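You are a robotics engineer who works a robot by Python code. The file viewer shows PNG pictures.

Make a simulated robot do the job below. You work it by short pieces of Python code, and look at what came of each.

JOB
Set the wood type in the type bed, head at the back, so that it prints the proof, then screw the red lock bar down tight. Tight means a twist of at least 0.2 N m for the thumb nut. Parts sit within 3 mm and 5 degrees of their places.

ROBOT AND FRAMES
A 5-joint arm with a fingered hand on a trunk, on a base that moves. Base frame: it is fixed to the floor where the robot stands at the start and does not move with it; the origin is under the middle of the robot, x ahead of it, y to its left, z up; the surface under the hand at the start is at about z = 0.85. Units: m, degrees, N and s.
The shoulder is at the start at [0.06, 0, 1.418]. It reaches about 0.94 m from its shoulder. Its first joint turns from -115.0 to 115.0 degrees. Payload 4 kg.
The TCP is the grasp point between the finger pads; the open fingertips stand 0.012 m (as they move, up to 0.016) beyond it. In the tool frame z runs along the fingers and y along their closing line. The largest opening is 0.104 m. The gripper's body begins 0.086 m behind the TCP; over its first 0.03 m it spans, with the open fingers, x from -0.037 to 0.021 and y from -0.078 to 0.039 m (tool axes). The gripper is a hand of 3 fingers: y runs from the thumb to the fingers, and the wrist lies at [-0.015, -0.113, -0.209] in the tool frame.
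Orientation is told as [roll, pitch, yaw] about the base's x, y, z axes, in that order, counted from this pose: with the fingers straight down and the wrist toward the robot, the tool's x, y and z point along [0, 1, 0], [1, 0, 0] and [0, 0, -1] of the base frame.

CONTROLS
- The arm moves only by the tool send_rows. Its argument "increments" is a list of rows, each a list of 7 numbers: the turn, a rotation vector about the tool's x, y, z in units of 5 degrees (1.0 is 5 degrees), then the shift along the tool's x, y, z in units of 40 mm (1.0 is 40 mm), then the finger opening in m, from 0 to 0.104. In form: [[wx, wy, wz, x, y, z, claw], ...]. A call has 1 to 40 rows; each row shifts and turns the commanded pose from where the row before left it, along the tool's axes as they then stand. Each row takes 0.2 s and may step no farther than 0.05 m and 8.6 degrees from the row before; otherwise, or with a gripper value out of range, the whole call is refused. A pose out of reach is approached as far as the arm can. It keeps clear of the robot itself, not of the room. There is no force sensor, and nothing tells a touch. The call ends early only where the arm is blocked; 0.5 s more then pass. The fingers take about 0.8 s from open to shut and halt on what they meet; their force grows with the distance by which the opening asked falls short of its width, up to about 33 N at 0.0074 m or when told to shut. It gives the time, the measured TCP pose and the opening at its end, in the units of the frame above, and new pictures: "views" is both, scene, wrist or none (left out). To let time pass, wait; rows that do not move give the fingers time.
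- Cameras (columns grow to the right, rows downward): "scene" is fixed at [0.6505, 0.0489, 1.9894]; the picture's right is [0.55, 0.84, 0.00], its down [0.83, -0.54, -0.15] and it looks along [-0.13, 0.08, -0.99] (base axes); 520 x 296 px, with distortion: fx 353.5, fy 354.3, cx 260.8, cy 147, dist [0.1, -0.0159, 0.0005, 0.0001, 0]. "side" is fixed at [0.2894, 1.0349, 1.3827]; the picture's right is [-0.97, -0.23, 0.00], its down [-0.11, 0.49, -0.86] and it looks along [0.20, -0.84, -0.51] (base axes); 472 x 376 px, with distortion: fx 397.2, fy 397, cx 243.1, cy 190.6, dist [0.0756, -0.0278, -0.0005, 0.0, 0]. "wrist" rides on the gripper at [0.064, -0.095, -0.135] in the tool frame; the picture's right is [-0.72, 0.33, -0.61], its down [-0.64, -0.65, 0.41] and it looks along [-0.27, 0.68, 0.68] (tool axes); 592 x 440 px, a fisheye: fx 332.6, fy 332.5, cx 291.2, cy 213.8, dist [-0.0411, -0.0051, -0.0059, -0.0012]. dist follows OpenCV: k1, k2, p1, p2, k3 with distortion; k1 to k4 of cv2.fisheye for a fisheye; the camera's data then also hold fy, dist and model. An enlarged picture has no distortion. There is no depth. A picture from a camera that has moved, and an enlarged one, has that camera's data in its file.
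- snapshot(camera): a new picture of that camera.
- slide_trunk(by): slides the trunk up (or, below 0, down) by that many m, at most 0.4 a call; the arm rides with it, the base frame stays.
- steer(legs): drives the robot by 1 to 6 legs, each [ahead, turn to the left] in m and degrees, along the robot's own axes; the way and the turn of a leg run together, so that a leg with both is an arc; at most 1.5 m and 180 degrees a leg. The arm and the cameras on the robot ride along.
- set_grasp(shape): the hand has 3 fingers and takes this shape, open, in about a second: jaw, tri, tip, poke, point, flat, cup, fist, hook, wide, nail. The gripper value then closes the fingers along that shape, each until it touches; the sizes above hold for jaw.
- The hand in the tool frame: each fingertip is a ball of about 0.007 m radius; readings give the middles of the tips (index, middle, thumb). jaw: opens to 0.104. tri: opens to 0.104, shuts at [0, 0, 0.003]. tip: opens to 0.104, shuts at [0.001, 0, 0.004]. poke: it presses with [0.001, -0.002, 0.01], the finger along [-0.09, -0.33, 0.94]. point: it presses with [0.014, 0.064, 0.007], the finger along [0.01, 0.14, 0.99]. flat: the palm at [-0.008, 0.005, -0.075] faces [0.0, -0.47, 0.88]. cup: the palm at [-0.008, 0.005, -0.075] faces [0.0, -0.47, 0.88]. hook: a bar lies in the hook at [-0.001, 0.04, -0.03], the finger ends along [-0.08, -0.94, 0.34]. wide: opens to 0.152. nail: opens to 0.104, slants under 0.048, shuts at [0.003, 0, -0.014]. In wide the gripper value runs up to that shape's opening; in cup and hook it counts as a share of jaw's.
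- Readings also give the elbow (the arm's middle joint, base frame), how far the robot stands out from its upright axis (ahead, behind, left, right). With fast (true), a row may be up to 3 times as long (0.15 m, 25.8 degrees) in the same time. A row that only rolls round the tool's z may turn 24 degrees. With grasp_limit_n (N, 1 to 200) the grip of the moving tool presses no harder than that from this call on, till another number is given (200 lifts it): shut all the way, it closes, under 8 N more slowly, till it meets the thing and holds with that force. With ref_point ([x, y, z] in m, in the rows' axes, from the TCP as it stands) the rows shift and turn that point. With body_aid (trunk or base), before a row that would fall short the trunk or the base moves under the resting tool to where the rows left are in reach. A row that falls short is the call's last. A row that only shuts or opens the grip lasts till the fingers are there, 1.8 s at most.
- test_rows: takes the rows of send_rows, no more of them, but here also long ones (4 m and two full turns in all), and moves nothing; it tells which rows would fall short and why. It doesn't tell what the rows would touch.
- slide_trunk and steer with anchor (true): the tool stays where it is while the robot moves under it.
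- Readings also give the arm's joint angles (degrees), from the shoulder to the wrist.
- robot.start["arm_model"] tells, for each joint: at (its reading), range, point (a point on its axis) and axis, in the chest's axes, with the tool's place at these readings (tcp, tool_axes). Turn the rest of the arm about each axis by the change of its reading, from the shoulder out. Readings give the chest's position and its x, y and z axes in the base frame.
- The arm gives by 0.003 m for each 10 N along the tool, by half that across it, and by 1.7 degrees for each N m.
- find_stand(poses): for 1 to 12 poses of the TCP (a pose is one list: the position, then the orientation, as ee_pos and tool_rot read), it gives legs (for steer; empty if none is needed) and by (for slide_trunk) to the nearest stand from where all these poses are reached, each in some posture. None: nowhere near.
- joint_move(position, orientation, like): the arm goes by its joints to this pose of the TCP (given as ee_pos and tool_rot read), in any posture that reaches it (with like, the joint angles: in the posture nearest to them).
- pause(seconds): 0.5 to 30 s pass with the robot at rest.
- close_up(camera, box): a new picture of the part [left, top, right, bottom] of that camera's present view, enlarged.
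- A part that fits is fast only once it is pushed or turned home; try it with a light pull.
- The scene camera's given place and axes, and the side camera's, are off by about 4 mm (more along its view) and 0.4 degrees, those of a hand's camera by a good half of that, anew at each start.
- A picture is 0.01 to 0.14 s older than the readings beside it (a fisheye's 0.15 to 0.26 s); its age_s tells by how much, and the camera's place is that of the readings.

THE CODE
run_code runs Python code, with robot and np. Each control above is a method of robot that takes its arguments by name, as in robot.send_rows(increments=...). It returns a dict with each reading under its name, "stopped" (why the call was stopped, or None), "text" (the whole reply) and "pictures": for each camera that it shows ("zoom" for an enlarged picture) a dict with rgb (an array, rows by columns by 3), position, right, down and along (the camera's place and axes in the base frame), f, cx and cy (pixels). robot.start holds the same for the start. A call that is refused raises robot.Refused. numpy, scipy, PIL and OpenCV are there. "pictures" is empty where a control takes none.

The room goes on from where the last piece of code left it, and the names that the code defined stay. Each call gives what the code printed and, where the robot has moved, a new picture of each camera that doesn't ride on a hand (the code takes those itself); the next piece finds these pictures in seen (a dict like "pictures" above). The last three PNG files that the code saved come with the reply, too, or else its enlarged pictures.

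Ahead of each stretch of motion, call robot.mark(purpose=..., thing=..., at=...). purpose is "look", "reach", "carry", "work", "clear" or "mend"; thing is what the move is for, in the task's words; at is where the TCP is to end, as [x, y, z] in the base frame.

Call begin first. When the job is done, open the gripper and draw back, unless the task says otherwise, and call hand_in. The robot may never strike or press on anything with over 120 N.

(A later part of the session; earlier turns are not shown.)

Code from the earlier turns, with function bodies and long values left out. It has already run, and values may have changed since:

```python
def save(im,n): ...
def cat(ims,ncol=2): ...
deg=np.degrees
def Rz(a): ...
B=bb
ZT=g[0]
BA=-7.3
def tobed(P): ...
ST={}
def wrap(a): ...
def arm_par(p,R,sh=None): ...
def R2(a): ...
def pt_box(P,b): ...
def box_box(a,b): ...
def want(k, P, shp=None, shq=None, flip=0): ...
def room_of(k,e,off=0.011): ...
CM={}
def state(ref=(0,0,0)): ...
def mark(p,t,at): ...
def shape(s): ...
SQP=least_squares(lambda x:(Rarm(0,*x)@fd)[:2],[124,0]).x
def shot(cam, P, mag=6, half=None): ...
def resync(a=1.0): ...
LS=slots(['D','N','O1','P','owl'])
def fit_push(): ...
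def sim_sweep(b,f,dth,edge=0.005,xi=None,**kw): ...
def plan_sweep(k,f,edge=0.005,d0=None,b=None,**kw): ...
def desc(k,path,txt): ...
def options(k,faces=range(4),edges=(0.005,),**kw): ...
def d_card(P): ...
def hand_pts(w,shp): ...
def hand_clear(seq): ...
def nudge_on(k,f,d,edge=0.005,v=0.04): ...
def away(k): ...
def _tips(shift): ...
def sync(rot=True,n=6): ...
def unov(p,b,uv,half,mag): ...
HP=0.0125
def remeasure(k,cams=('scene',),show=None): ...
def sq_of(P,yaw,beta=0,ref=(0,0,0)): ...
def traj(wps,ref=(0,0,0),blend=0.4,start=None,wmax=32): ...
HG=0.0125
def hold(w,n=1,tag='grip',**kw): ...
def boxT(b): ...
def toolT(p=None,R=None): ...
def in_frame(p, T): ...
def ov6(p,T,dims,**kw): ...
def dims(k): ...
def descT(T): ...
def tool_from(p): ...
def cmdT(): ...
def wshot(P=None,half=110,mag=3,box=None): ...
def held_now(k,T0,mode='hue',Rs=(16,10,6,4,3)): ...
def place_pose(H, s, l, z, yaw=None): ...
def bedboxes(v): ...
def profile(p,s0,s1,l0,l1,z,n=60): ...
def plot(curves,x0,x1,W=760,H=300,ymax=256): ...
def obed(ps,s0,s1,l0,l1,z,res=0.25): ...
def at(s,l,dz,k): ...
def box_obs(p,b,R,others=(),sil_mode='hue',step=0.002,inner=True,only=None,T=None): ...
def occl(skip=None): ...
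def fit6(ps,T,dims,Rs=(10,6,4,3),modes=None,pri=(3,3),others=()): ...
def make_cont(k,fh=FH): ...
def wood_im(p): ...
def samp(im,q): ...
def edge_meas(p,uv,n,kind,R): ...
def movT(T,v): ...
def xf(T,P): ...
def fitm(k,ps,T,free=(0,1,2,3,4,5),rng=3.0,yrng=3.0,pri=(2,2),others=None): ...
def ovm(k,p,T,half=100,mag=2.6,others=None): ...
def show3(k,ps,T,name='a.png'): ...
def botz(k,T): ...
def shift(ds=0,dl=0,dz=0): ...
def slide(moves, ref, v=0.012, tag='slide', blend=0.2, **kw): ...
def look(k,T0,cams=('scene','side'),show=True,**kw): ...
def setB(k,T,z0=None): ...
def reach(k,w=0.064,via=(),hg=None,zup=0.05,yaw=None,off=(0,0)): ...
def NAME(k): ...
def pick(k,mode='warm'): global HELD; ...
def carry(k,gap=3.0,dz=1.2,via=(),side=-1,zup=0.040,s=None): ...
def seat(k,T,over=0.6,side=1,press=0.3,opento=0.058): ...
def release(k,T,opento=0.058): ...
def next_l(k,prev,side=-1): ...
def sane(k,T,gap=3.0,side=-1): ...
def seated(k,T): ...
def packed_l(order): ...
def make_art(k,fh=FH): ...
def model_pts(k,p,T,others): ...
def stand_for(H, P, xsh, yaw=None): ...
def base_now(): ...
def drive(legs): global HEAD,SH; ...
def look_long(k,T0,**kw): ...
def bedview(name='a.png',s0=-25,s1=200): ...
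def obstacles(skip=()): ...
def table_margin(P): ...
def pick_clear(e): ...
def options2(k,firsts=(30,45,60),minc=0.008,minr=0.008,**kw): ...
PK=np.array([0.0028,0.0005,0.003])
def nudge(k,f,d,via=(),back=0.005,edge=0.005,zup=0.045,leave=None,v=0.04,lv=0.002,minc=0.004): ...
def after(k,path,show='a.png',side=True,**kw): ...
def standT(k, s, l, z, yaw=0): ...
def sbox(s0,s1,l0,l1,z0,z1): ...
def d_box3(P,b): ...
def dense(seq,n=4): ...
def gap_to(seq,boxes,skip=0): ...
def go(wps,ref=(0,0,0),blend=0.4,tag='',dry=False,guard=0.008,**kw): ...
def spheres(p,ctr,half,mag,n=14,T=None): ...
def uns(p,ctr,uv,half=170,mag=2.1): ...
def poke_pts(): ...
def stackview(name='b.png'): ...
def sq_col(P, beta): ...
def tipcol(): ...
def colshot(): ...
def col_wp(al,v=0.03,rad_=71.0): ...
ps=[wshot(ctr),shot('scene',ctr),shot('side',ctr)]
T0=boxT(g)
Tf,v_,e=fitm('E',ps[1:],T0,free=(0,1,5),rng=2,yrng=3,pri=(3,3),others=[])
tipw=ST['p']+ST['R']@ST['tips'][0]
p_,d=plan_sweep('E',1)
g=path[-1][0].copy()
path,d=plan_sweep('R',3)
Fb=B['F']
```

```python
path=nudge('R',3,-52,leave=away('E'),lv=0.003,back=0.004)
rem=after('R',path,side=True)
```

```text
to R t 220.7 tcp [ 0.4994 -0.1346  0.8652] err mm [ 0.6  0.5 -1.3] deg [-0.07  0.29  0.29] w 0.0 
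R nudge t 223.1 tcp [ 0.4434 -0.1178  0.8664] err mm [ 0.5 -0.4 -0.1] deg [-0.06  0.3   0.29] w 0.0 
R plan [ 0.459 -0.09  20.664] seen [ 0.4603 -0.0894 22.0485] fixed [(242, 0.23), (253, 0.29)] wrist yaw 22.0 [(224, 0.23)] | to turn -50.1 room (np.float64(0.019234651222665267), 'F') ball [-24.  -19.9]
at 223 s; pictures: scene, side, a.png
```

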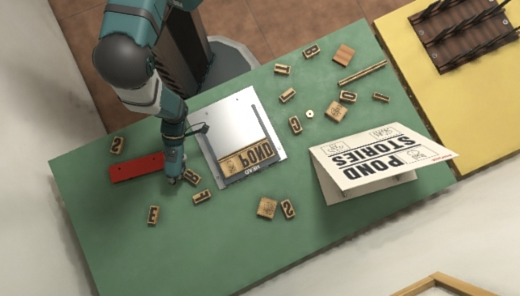

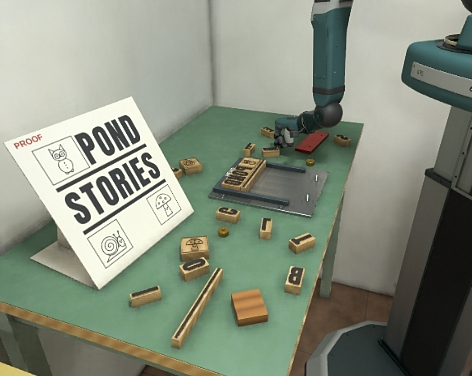

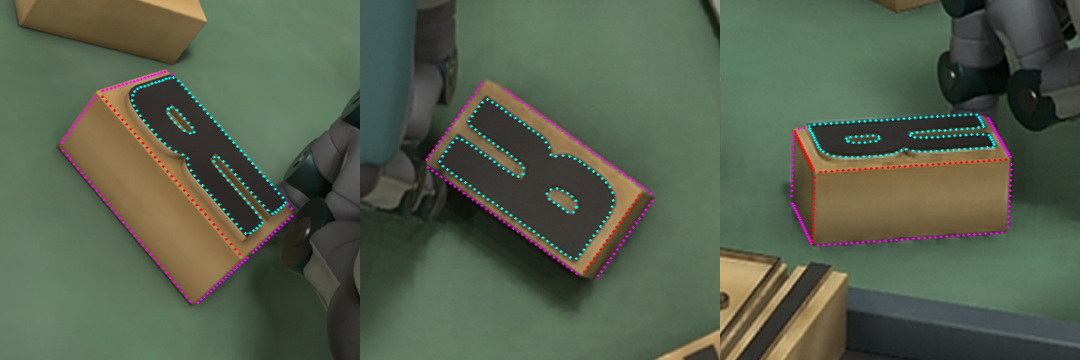

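```python
p_,d=plan_sweep('R',3); print(d); desc('R',p_,'')
path=nudge_on('R',3,d-1.0,edge=0.005)
rem=after('R',path,side=True)
```

```text
-47.75989298244804
R  turn -48 end [ 0.456 -0.061] clear 12 plate room 15 plate finger [ 0.448 -0.116] [ 0.428 -0.07 ]
R nudge t 225.2 tcp [ 0.427  -0.0711  0.8653] err mm [ 2.1 -0.8 -1.2] deg [ 0.27 -0.03  0.07] w 0.0 
R plan [  0.456  -0.061 -26.711] seen [  0.4568  -0.0604 -25.2056] fixed [(245, 0.24), (210, 0.27)] wrist yaw -25.0 [(276, 0.21)] | to turn -0.4 room (np.float64(0.014361320872681525), 'plate') ball [-20.9 -20.5]
at 225 s; pictures: scene, side, a.png
```

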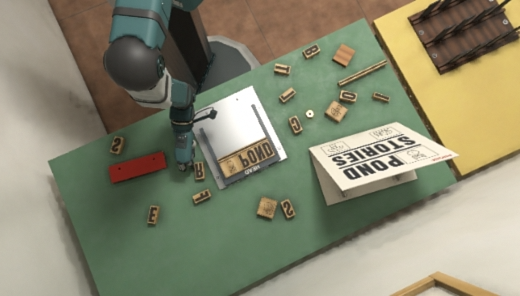

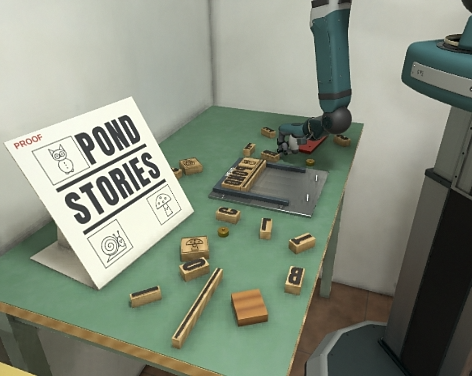

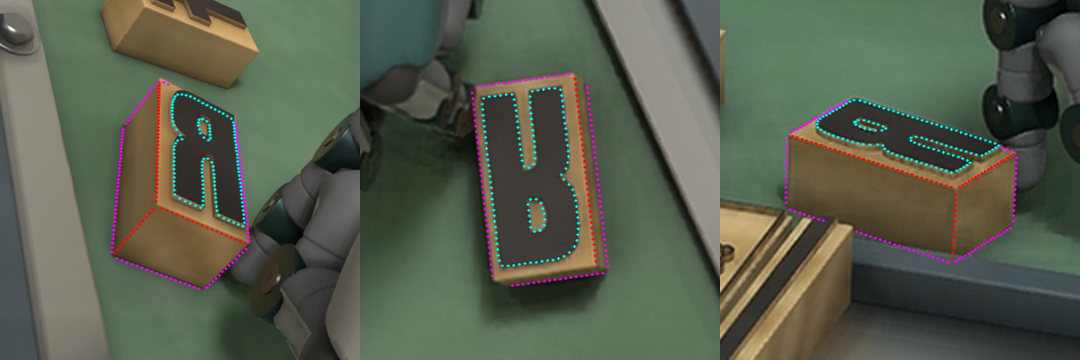

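```python
cur=state(PK)[:3]; lv=np.r_[away('R'),0]
mark('reach',NAME('S1'),np.r_[B['S1'][:2],ZT+HG])
go([(cur+lv*0.003+[0,0,0.003],None,None,0.04),(cur+lv*0.003+[0,0,0.04],None,None,0.1),(np.array([0.50,-0.02,ZT+0.085]),None,None,0.18)],ref=PK,tag='up')
shape('tip'); CM['w']=0.104
remeasure('S1',show='a.png'); print('to turn',wrap(want('S1',B['S1'][:2])-B['S1'][2]))
remeasure('F')
```

```text
up t 227.2 tcp [ 0.4978 -0.0237  0.9395] err mm [ 0.7 -1.9  0.5] deg [ 0.04  0.17 -0.05] w 0.0 
tip t 228.1 tcp [ 0.499  -0.023   0.9389] err mm [ 1.9 -1.2 -0.1] deg [ 0.12  0.12 -0.02] w 0.0953 
[[0.0009, 0.0565, 0.0037], [-0.0091, -0.0031, -0.0471], [-0.0002, -0.0562, 0.0018]]
S1 [ 0.7108  0.111  -8.668 ] moved [-0. -0. -0.] res 0.09 81
to turn -0.8755498546765921
F [ 0.5294 -0.0963 82.1422] moved [ 0.  -0.1  0. ] res 0.13 77
at 228 s; pictures: scene, side, a.png
```

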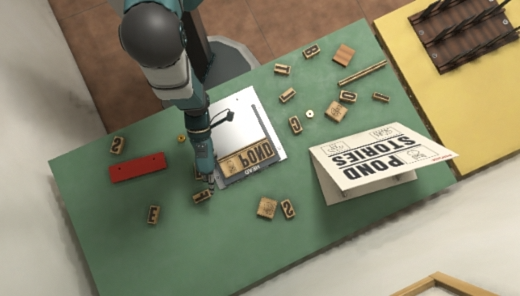

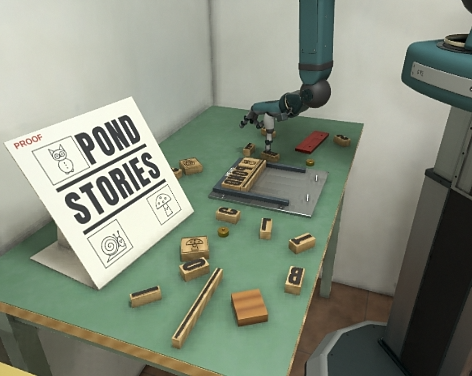

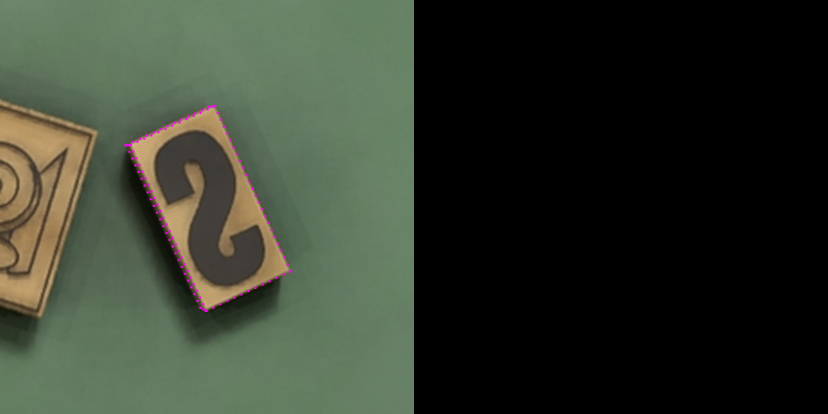

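```python
print(room_of('S1',B['S1']))
reach('S1'); pick('S1'); T=carry('S1'); sane('S1',T)
```

```text
(np.float64(0.014123664721033925), 'snail')
at S1 t 231.1 tcp [0.7113 0.1119 0.8687] err mm [-0.3  1.   0.6] deg [0.14 0.28 0.07] w 0.065 
grip S1 t 232.6 tcp [0.7113 0.1118 0.8685] err mm [-0.3  0.9  0.4] deg [0.14 0.28 0.07] w 0.0456 
gripped [ 0.65 -1.1   0.    0.    0.   -0.25] [(229, 0.24)] tips [[-0.0004, 0.0295, 0.0039], [-0.0004, -0.0324, 0.0033]]
roll at place 0.3
carry S1 t 236.1 tcp [0.431  0.1688 0.8777] err mm [-0.3 -0.1  0.3] deg [ 0.22 -0.13 -0.01] w 0.0464 
S1 off [-1.04 -0.7   0.29 -0.91 -0.   -0.38] [(1, 0.05), (162, 0.27)] pos [0.4299 0.1673 0.8716] bed [116.   68.6] roll -0.7 pitch -0.0 yaw -7.9 bottom 1.49
at 236 s; pictures: scene, side, b.png, a.png
```

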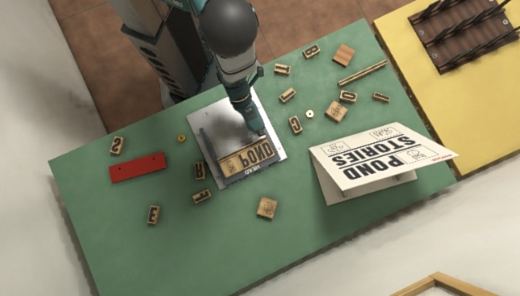

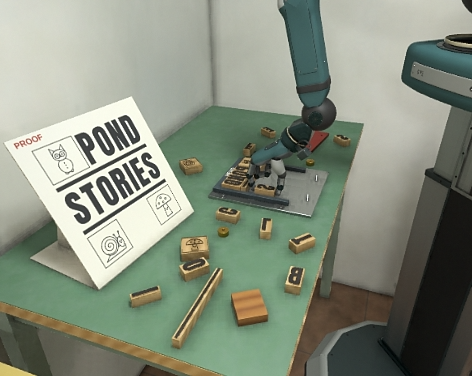

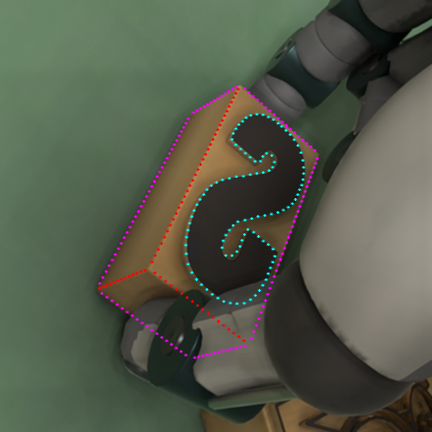

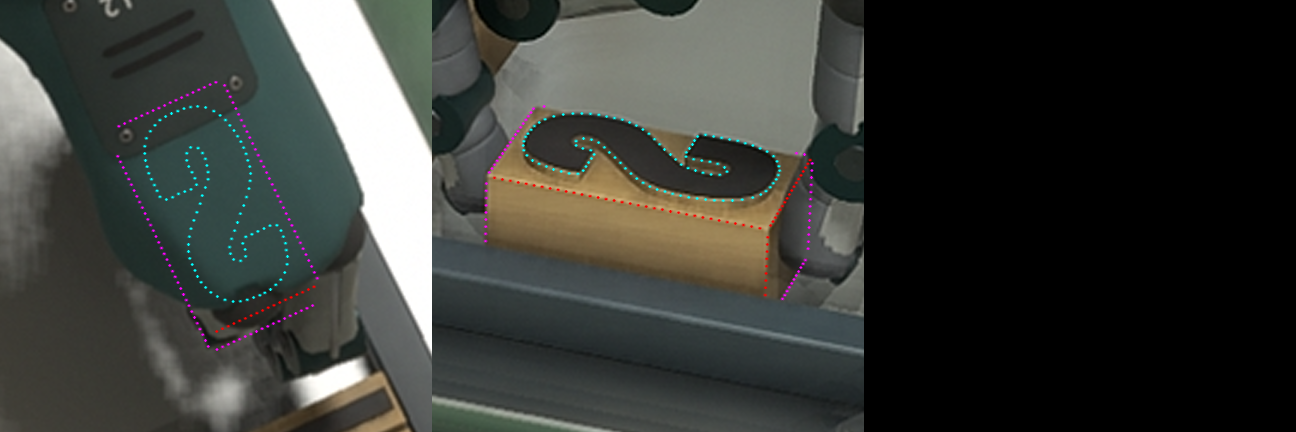

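```python
T=seat('S1',T,over=0.5); seated('S1',T); release('S1',T)
remeasure('E'); print('to turn',wrap(want('E',B['E'][:2])-B['E'][2]))
```

```text
seat S1 t 237.0 tcp [0.4328 0.1719 0.8744] err mm [-0.1 -1.1 -1.2] deg [-0.   -0.1  -0.01] w 0.0464 
S1 off [ 0.26  0.15 -0.29 -1.22  0.17 -0.04] [(2, 0.85), (166, 0.31)] pos [0.4317 0.1709 0.8698] bed [114.7  72.5] roll -1.2 pitch 0.2 yaw -7.6 bottom -0.29
open t 238.3 tcp [0.4327 0.1719 0.8745] err mm [-0.2 -1.1 -1.1] deg [-0.   -0.1  -0.01] w 0.0578 
E [  0.4953  -0.2505 -41.5615] moved [0.1 0.4 0.7] res 0.24 97
to turn -1.874682608657423
at 238 s; pictures: scene, side, a.png
```

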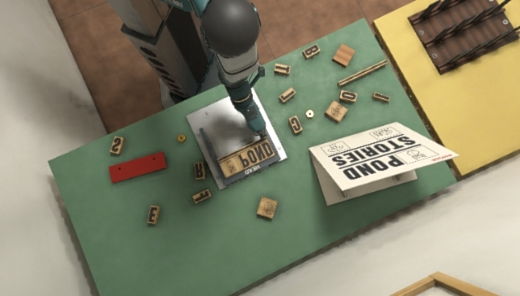

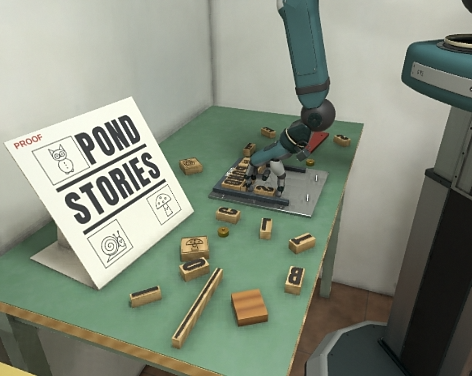

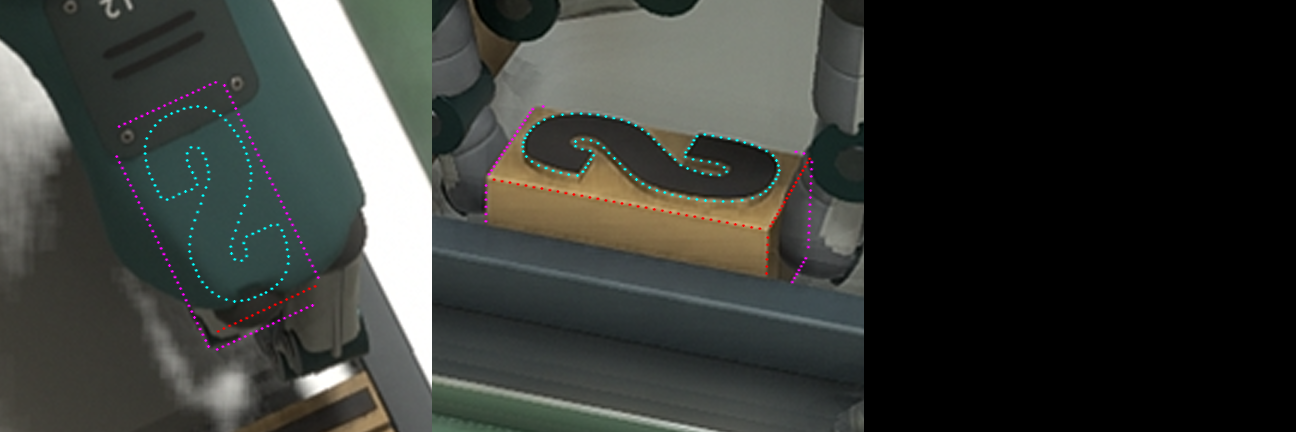

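```python
reach('E'); 
ps=remeasure('S1',cams=('scene','side')); print(tobed(B['S1'][:2]))
LS['E']=next_l('E','S1'); print(LS['E'])
pick('E'); T=carry('E'); sane('E',T)
```

```text
at E t 242.2 tcp [ 0.4969 -0.2504  0.866 ] err mm [ 0.9  0.4 -2.1] deg [ 0.02 -0.02  0.16] w 0.0625 
S1 [ 0.4316  0.1719 -7.0774] moved [-0.1  1.   0.5] res 0.13 74
[115.00576646  73.44387646]
48.06508822370314
grip E t 243.7 tcp [ 0.497  -0.2502  0.8663] err mm [ 1.   0.6 -1.8] deg [-0.12 -0.03  0.16] w 0.0455 
gripped [ 2.1   0.27  0.    0.    0.   -0.3 ] [(230, 0.22)] tips [[-0.0002, 0.0289, 0.0045], [-0.0003, -0.0333, 0.0032]]
roll at place 0.9
carry E t 247.9 tcp [0.4266 0.144  0.8779] err mm [0.1 0.2 0.5] deg [0.07 0.2  0.13] w 0.045 
E off [-1.71 -1.09  0.76 -2.18  0.47  0.5 ] [(2, 0.85), (155, 0.21)] pos [0.426  0.1429 0.8721] bed [116.7  44. ] roll -1.3 pitch 0.5 yaw -7.0 bottom 1.94
at 248 s; pictures: scene, side, b.png, a.png
```

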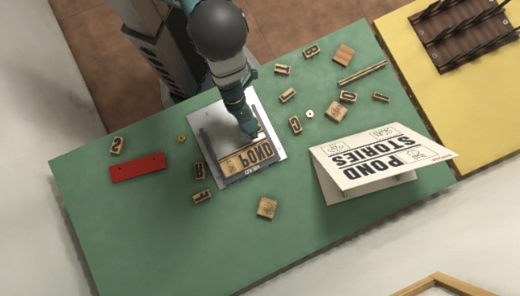

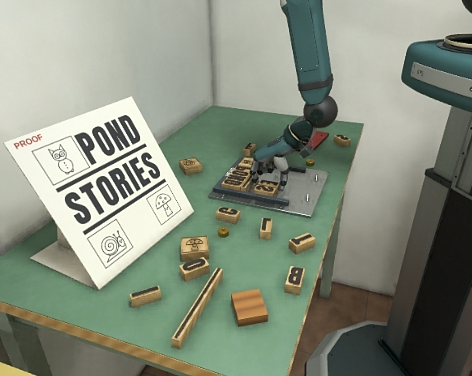

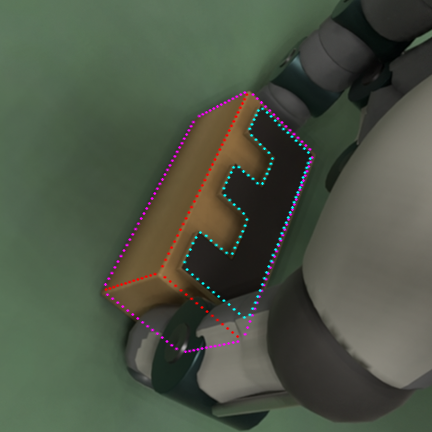

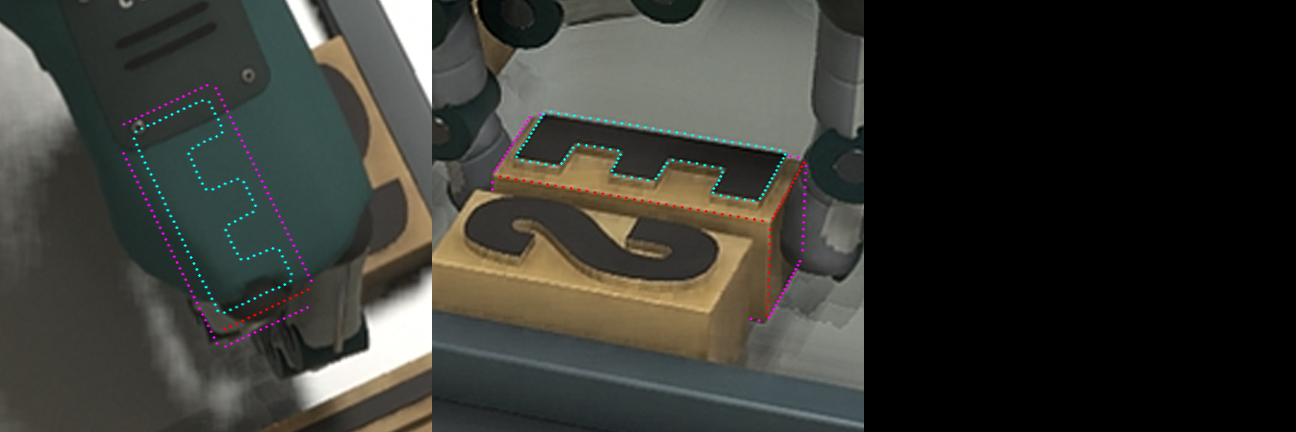

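```python
T=seat('E',T,over=0.1); 
s_,l_=tobed(T[:3,3]); assert abs(l_-LS['E'])<1.2 and abs(botz('E',T))<0.9
release('E',T)
remeasure('I',cams=('scene','side')); print('to turn',wrap(want('I',B['I'][:2])-B['I'][2]), room_of('I',B['I']))
```

```text
seat E t 248.8 tcp [0.4285 0.1468 0.8758] err mm [-0.3 -1.1  0.7] deg [-0.08  0.12  0.23] w 0.0448 
E off [-0.8  -1.04  0.5  -1.14  0.34 -0.03] [(2, 0.91), (152, 0.24)] pos [0.4273 0.1458 0.8706] bed [115.8  47. ] roll -1.1 pitch 0.3 yaw -7.6 bottom 0.5
open t 250.1 tcp [0.43   0.1463 0.8753] err mm [ 1.2 -1.6  0.2] deg [-0.08  0.12  0.33] w 0.0596 
I [ 0.5769  0.5678 36.7826] moved [ 0.3 -0.3  0.3] res 0.19 171
to turn 2.392163606403159 (np.float64(0.03744162861825722), 'O2')
at 250 s; pictures: scene, side, a.png
```

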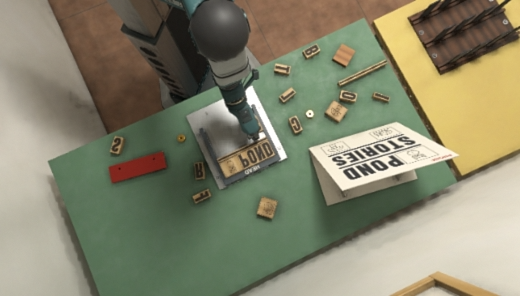

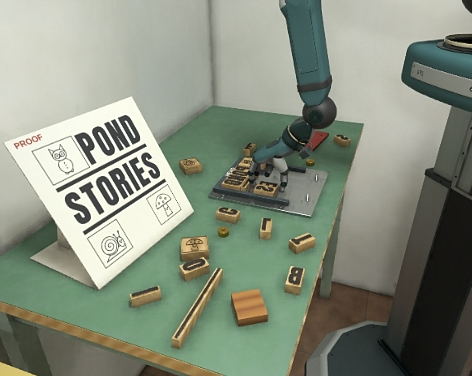

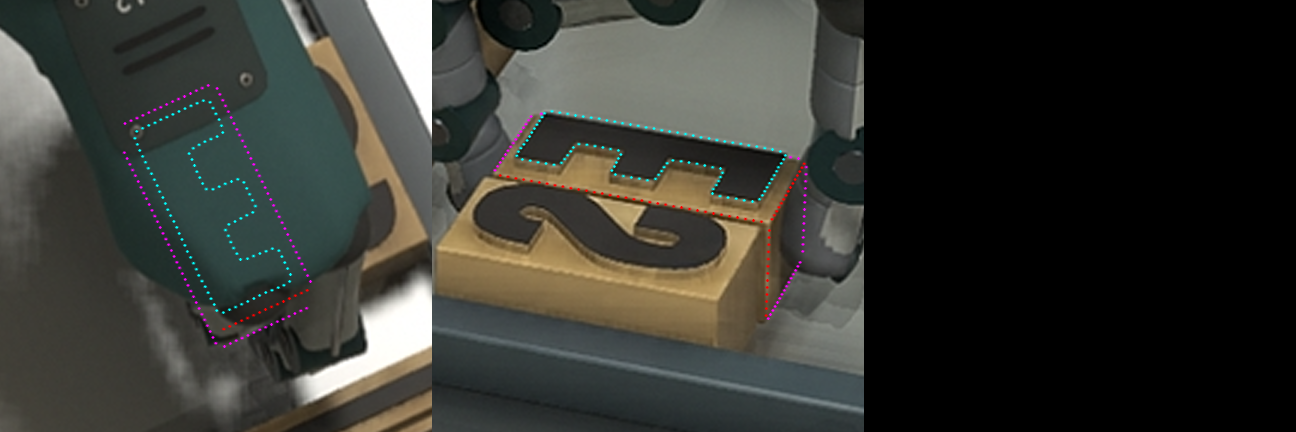

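```python
LS.update({'I':29.0,'R':8.3,'O2':-19.0,'T':-45.2,'S2':-71.6})
reach('I')
ps=remeasure('E',cams=('scene','side')); print(tobed(B['E'][:2]))
pick('I'); T=carry('I',gap=3.8); sane('I',T,gap=3.8)
```

```text
at I t 254.2 tcp [0.5778 0.5685 0.8694] err mm [0.4 0.1 1.3] deg [-0.04  0.22  0.12] w 0.0647 
E [ 0.4271  0.1471 -6.1553] moved [-0.2  1.2  1.4] res 0.13 34
[116.1970217   48.21660862]
grip I t 255.9 tcp [0.5777 0.5683 0.8695] err mm [ 0.3 -0.1  1.4] deg [-0.04  0.22  0.12] w 0.0463 
gripped [ 0.44  0.69  0.    0.    0.   -0.08] [(202, 0.19)] tips [[0.0002, 0.0301, 0.0037], [-0.0001, -0.0318, 0.0029]]
roll at place -2.1
carry I t 260.5 tcp [0.4274 0.1238 0.8777] err mm [1.8 0.  0.3] deg [ 0.11  0.08 -0.14] w 0.0463 
I off [-0.49  0.64 -0.1  -0.97 -0.2  -0.4 ] [(0, 0), (101, 0.16)] pos [0.4248 0.1248 0.8712] bed [115.5  25.8] roll -3.1 pitch -0.2 yaw -7.9 bottom 1.08
at 261 s; pictures: scene, side, b.png, a.png
```

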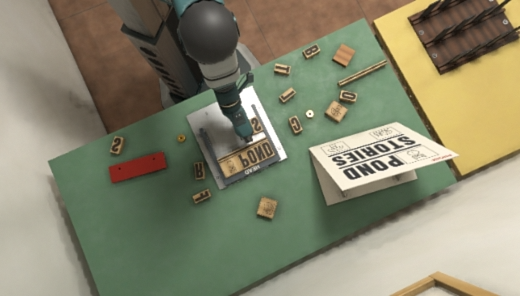

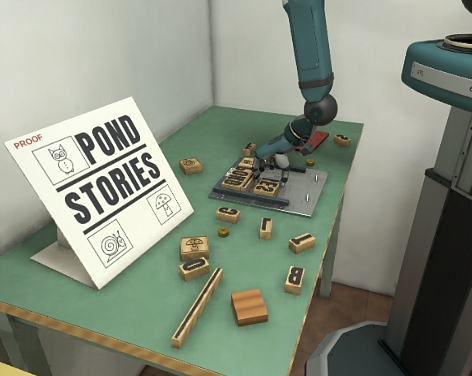

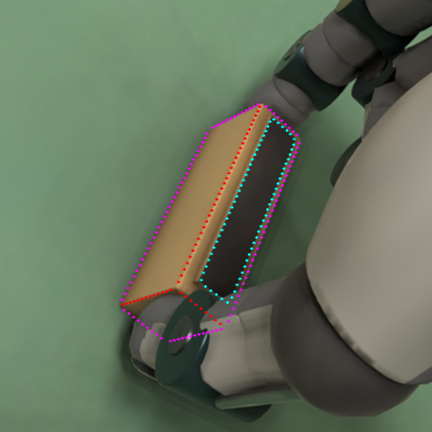

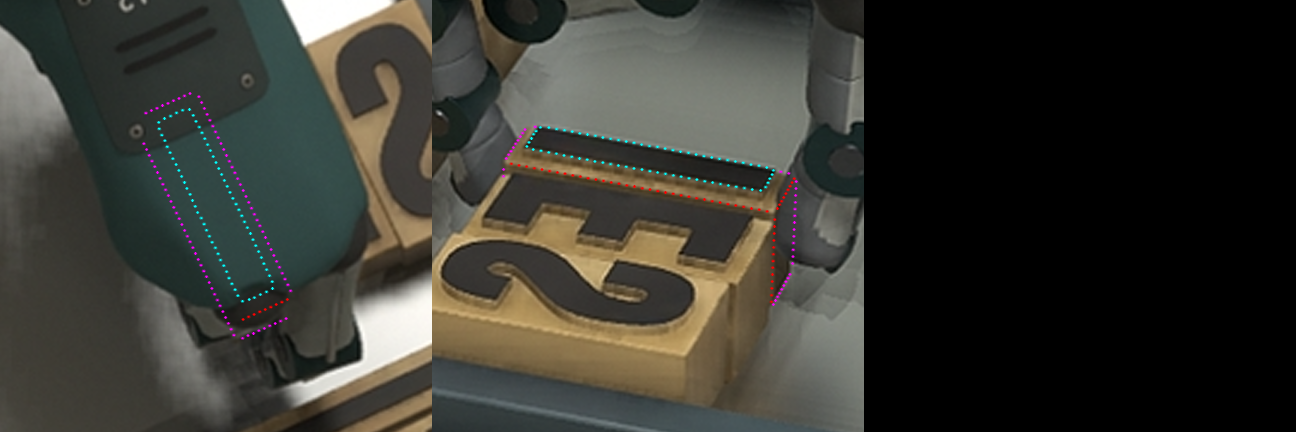

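```python
T=seat('I',T,over=0.4,press=0.4); 
s_,l_=tobed(T[:3,3]); assert abs(l_-LS['I'])<1.4 and abs(botz('I',T))<0.9
release('I',T)
remeasure('R',cams=('scene',)); print('to turn',wrap(want('R',B['R'][:2])-B['R'][2]), room_of('R',B['R']))
```

```text
seat I t 261.4 tcp [0.4267 0.1267 0.8758] err mm [ 0.2 -0.6 -0.1] deg [0.16 0.18 0.06] w 0.0463 
I off [ 0.08 -0.21  0.32  0.36 -0.09  0.2 ] [(0, 0), (86, 0.11)] pos [0.4258 0.1276 0.8704] bed [114.9  28.8] roll 0.4 pitch -0.1 yaw -7.3 bottom 0.32
open t 262.6 tcp [0.4268 0.1269 0.8753] err mm [ 0.3 -0.4 -0.6] deg [0.16 0.18 0.06] w 0.0583 
R [  0.4566  -0.0604 -25.6365] moved [-0.2 -0.  -0.4] res 0.16 81
to turn -0.04437293000509612 (np.float64(0.0141366560597008), 'plate')
at 263 s; pictures: scene, side, a.png
```

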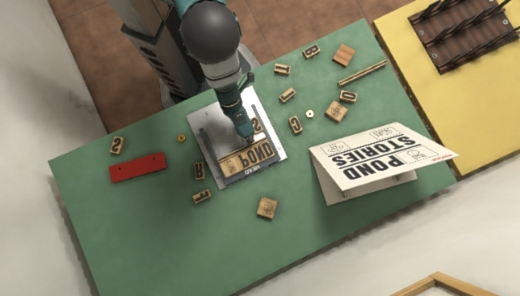

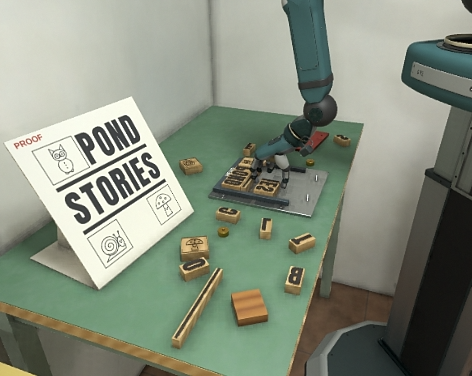

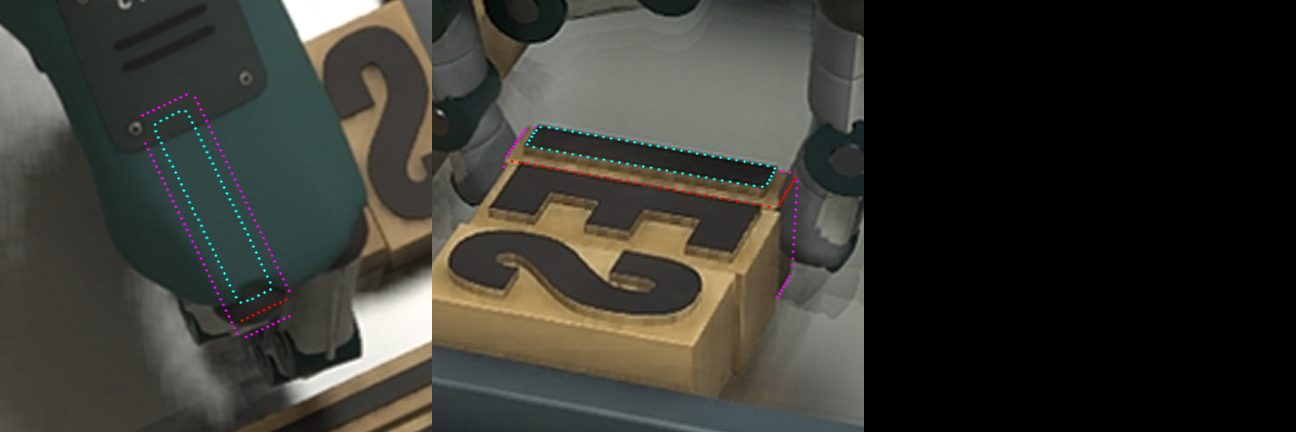

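```python
reach('R',w=0.063)
pick('R'); T=carry('R',gap=3.2); sane('R',T,gap=3.2)
```

```text
at R t 265.5 tcp [ 0.4587 -0.0594  0.8672] err mm [ 1.2  0.9 -0.9] deg [ 0.01 -0.01  0.24] w 0.0623 
grip R t 266.6 tcp [ 0.4587 -0.0595  0.8671] err mm [ 1.2  0.8 -1. ] deg [0.05 0.08 0.24] w 0.0472 
gripped [ 1.86 -0.14  0.    0.    0.   -0.43] [(241, 0.3)] tips [[-0.0002, 0.0302, 0.0044], [0.0, -0.0329, 0.0037]]
roll at place -0.6
carry R t 269.5 tcp [0.4229 0.1042 0.8764] err mm [ 1.3 -0.7 -1. ] deg [0.02 0.19 0.11] w 0.0452 
R off [ 0.06 -0.62  0.68 -1.3   0.26  0.29] [(8, 0.55), (159, 0.28)] pos [0.4226 0.1036 0.872 ] bed [114.9   4.5] roll -1.9 pitch 0.3 yaw -7.3 bottom 1.89
at 270 s; pictures: scene, side, b.png, a.png
```

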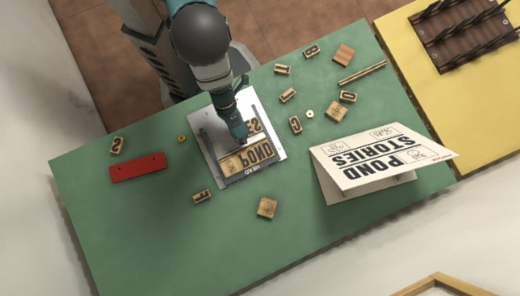

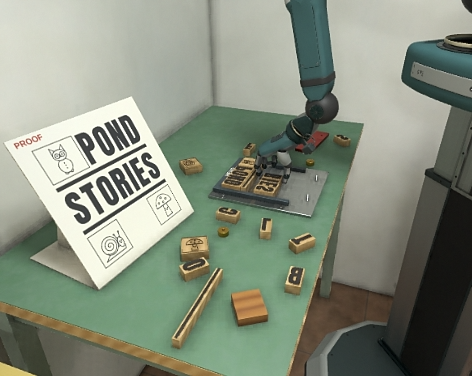

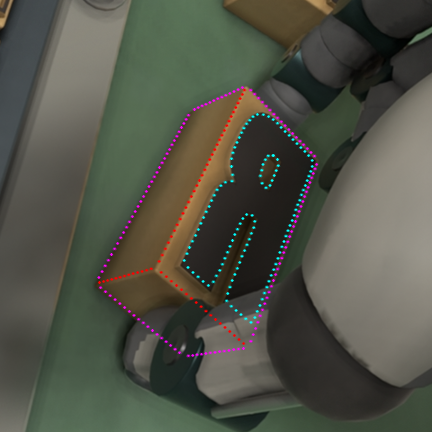

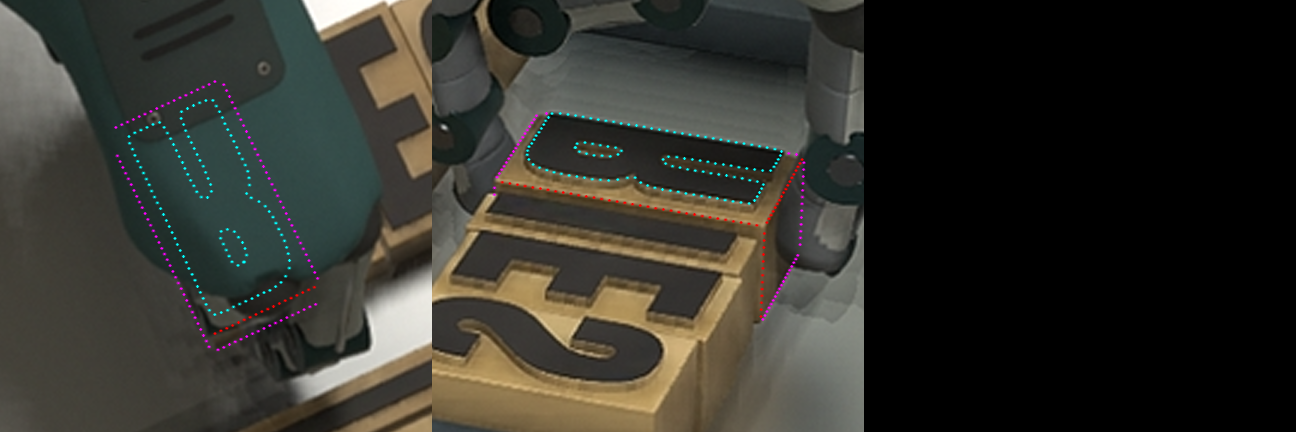

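```python
T=seat('R',T,over=0.6,press=0.3); 
s_,l_=tobed(T[:3,3]); assert abs(l_-LS['R'])<1.4 and abs(botz('R',T))<0.9
release('R',T)
remeasure('O2',cams=('scene','side')); print('to turn',wrap(want('O2',B['O2'][:2])-B['O2'][2]), room_of('O2',B['O2']))
```

```text
seat R t 270.6 tcp [0.4229 0.1092 0.8743] err mm [ 0.7 -0.1 -0.9] deg [ 0.04 -0.11  0.11] w 0.045 
R off [-0.28 -0.85  0.48 -0.49 -0.13  0.46] [(8, 0.82), (162, 0.22)] pos [0.4226 0.1065 0.8706] bed [115.3   7.4] roll -0.5 pitch -0.1 yaw -7.1 bottom 0.48
open t 271.7 tcp [0.4238 0.1097 0.8754] err mm [1.6 0.4 0.2] deg [ 0.04 -0.11  0.21] w 0.0601 
O2 [ 0.5156  0.48   43.3911] moved [ 0.1 -0.1 -0.1] res 0.23 182
to turn -1.6923304809221236 (np.float64(0.01821848584044651), 'mush')
at 272 s; pictures: scene, side, a.png
```

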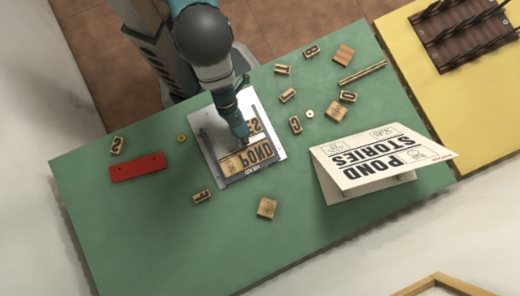

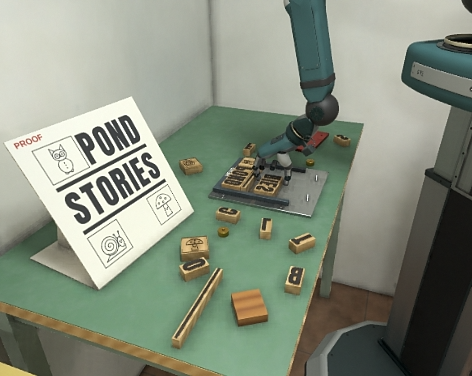

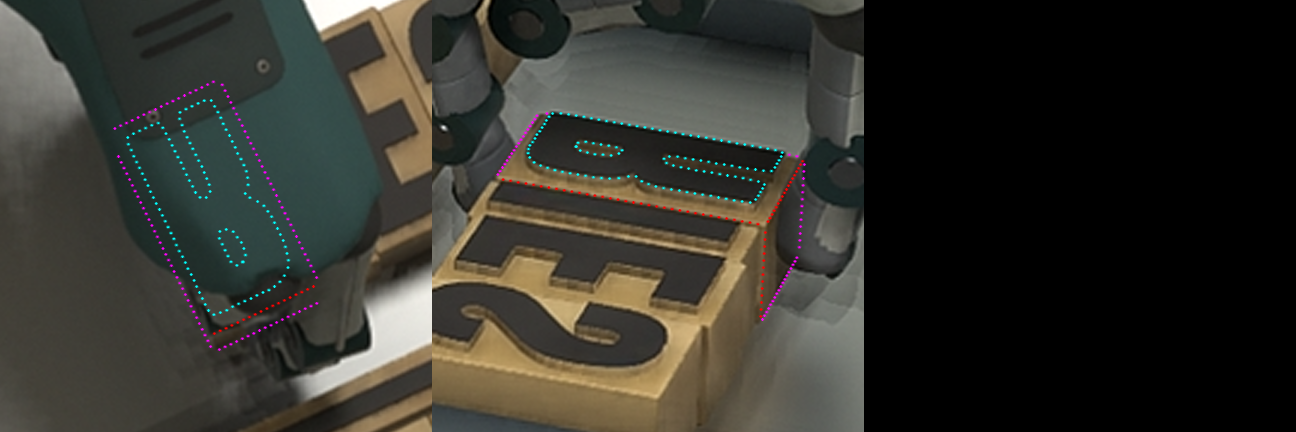

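```python
reach('O2')
def rowfit(keys):
    for k in keys:
        T0=boxT(B[k]); ps=[shot(c,T0[:3,3]) for c in ('scene','side')]; T,v_,e=fitm(k,ps,T0,free=(0,1,5),rng=2,yrng=0,pri=(2,2)); setB(k,T); print(k,np.round(tobed(T[:3,3]),1),'yaw %.1f'%wrap(B[k][2]-BA),e)
rowfit(['S1','E','I','R'])
LS['O2']=min(next_l('O2','R'),-18.6); print(LS['O2'])
pick('O2'); T=carry('O2',gap=3.2); sane('O2',T,gap=3.2)
```

```text
at O2 t 275.6 tcp [0.5152 0.4827 0.87  ] err mm [-0.4  1.6  2. ] deg [ 0.26 -0.03 -0.29] w 0.0656 
S1 [114.6  73.6] yaw 0.2 [(175, 0.29), (173, 0.41)]
E [115.9  48.5] yaw 0.0 [(131, 0.27), (167, 0.33)]
I [114.6  29.1] yaw 0.0 [(88, 0.15), (102, 0.24)]
R [115.4   8.3] yaw 0.2 [(192, 0.21), (137, 0.29)]
-18.98230478845416
grip O2 t 276.9 tcp [0.5151 0.4824 0.8699] err mm [-0.5  1.3  1.9] deg [ 0.26 -0.03 -0.29] w 0.0481 
gripped [ 1.12  0.81  0.    0.    0.   -0.05] [(246, 0.24)] tips [[0.0002, 0.031, 0.0039], [-0.0006, -0.032, 0.0033]]
roll at place 0.8
carry O2 t 281.2 tcp [0.4201 0.0771 0.8769] err mm [ 1.4  0.1 -0.4] deg [-0.02  0.    0.18] w 0.046 
O2 off [ 1.17 -2.04 -0.82 -1.4   0.56  0.12] [(12, 0.33), (156, 0.24)] pos [0.4199 0.0749 0.8705] bed [113.8 -24.2] roll -0.6 pitch 0.6 yaw -7.4 bottom 0.35
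at 281 s; pictures: scene, side, b.png, a.png
```

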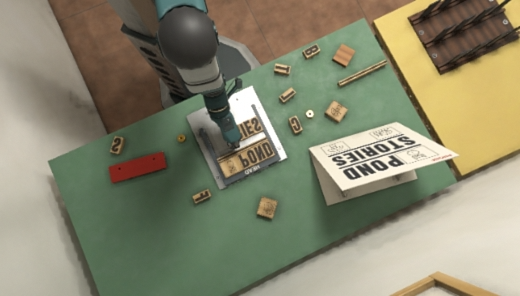

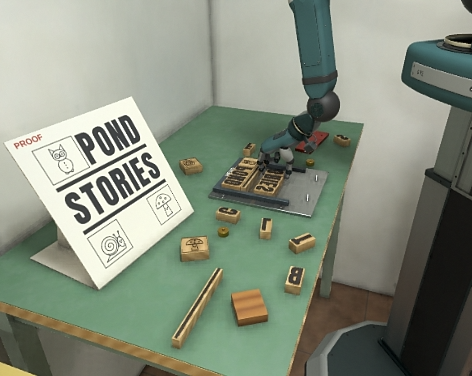

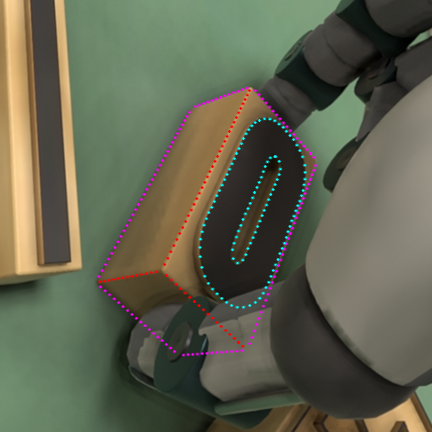

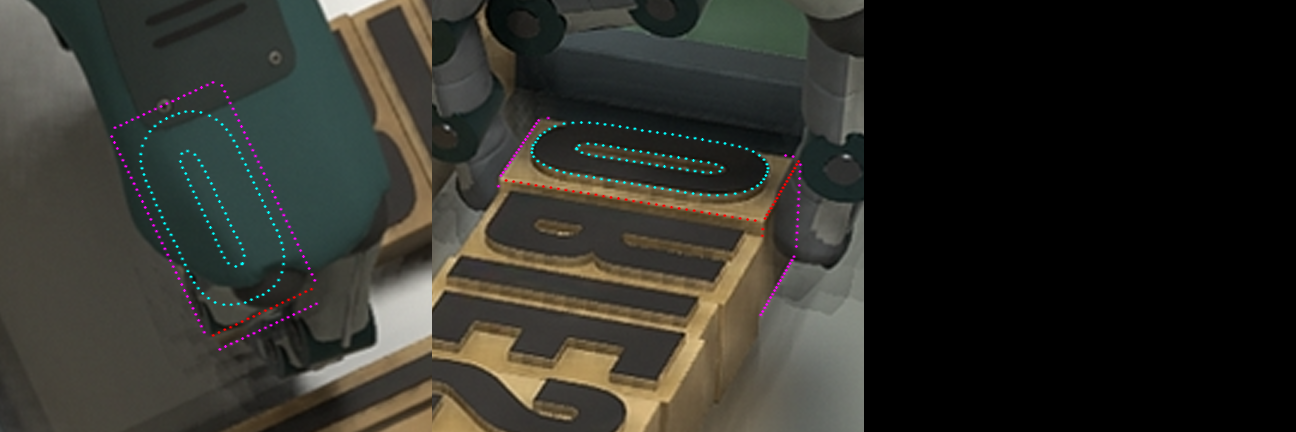

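```python
T=seat('O2',T,over=0.1,press=0.6); 
s_,l_=tobed(T[:3,3]); assert abs(l_-LS['O2'])<1.5 and abs(botz('O2',T))<0.9
release('O2',T)
remeasure('T',cams=('scene','side'),show='b.png'); print('to turn',wrap(want('T',B['T'][:2])-B['T'][2]), room_of('T',B['T']))
```

```text
seat O2 t 282.3 tcp [0.4199 0.081  0.8758] err mm [ 1.7 -1.4 -0.6] deg [-0.16 -0.18  0.38] w 0.0464 
O2 off [-0.57  0.45  0.62  0.33  0.73 -0.29] [(9, 0.27), (157, 0.2)] pos [0.4189 0.0808 0.8707] bed [115.6 -18.5] roll 0.3 pitch 0.7 yaw -7.8 bottom 0.62
open t 283.6 tcp [0.4182 0.0819 0.8771] err mm [-0.  -0.5  0.7] deg [-0.15 -0.08  0.38] w 0.06 
T [ 0.3183  0.3503 44.6649] moved [-0.   0.1  0. ] res 0.26 195
to turn -1.8117138694740333 (np.float64(0.050412409644126), 'L')
at 284 s; pictures: scene, side, a.png, b.png
```

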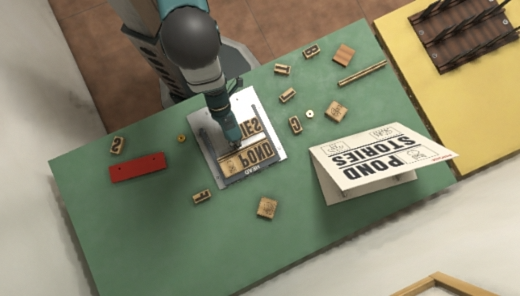

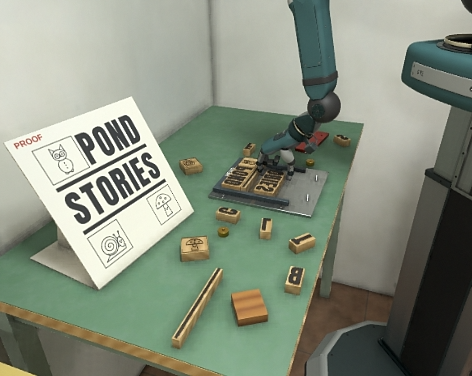

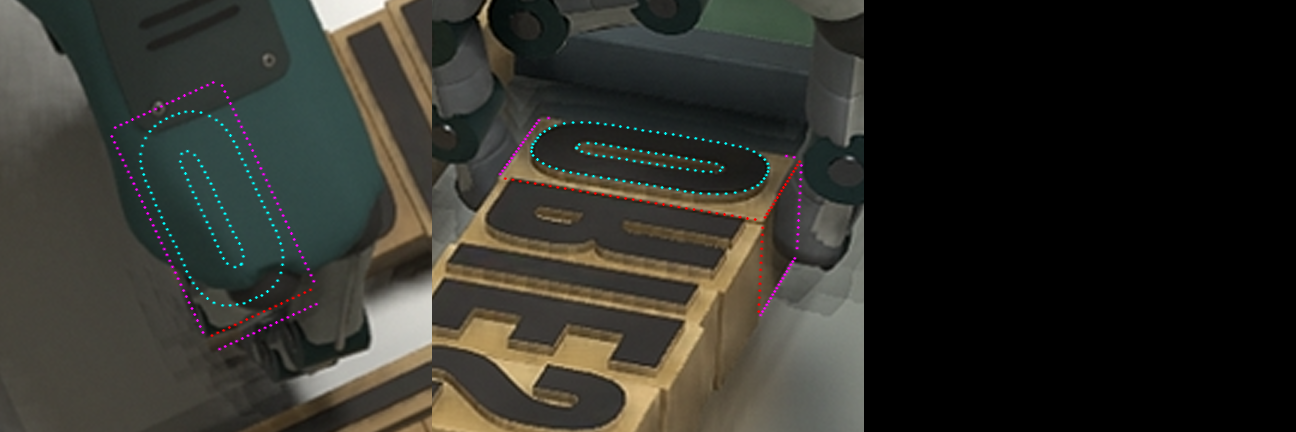

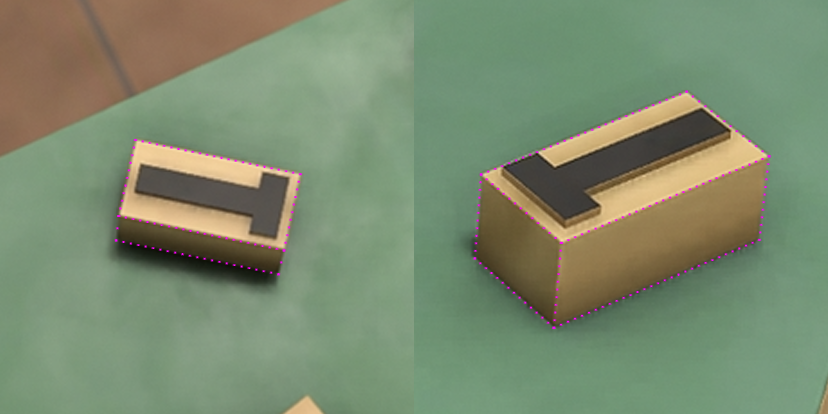

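```python
reach('T',via=[(0.385,0.22)])
rowfit(['I','R','O2'])
LS['T']=next_l('T','O2'); print(LS['T'])
pick('T'); T=carry('T',gap=3.0,via=[(0.385,0.22)]); sane('T',T,gap=3.0)
```

```text
at T t 287.1 tcp [0.3196 0.3514 0.8685] err mm [ 1.4 -0.1  0.5] deg [ 0.08 -0.2   0.03] w 0.0645 
I [114.9  29.1] yaw 0.0 [(88, 0.18), (111, 0.17)]
R [115.8   8.3] yaw 0.1 [(160, 0.25), (185, 0.34)]
O2 [115.6 -19.3] yaw 0.2 [(185, 0.22), (172, 0.22)]
-45.483156584417486
grip T t 288.8 tcp [0.3195 0.3513 0.8687] err mm [ 1.3 -0.2  0.7] deg [ 0.08 -0.2   0.03] w 0.0459 
gripped [ 0.88  0.74  0.    0.    0.   -0.09] [(207, 0.36)] tips [[-0.0004, 0.0298, 0.0041], [-0.0003, -0.0317, 0.0028]]
roll at place 0.8
carry T t 292.8 tcp [0.4167 0.0517 0.8771] err mm [ 1.2  0.6 -0.2] deg [0.08 0.19 0.15] w 0.0456 
T off [ 0.7  -0.32 -0.91  0.1   0.13  0.11] [(9, 0.25), (136, 0.26)] pos [0.4162 0.0506 0.8704] bed [114.3 -48.8] roll 0.9 pitch 0.1 yaw -7.4 bottom 0.29
at 293 s; pictures: scene, side, b.png, a.png
```

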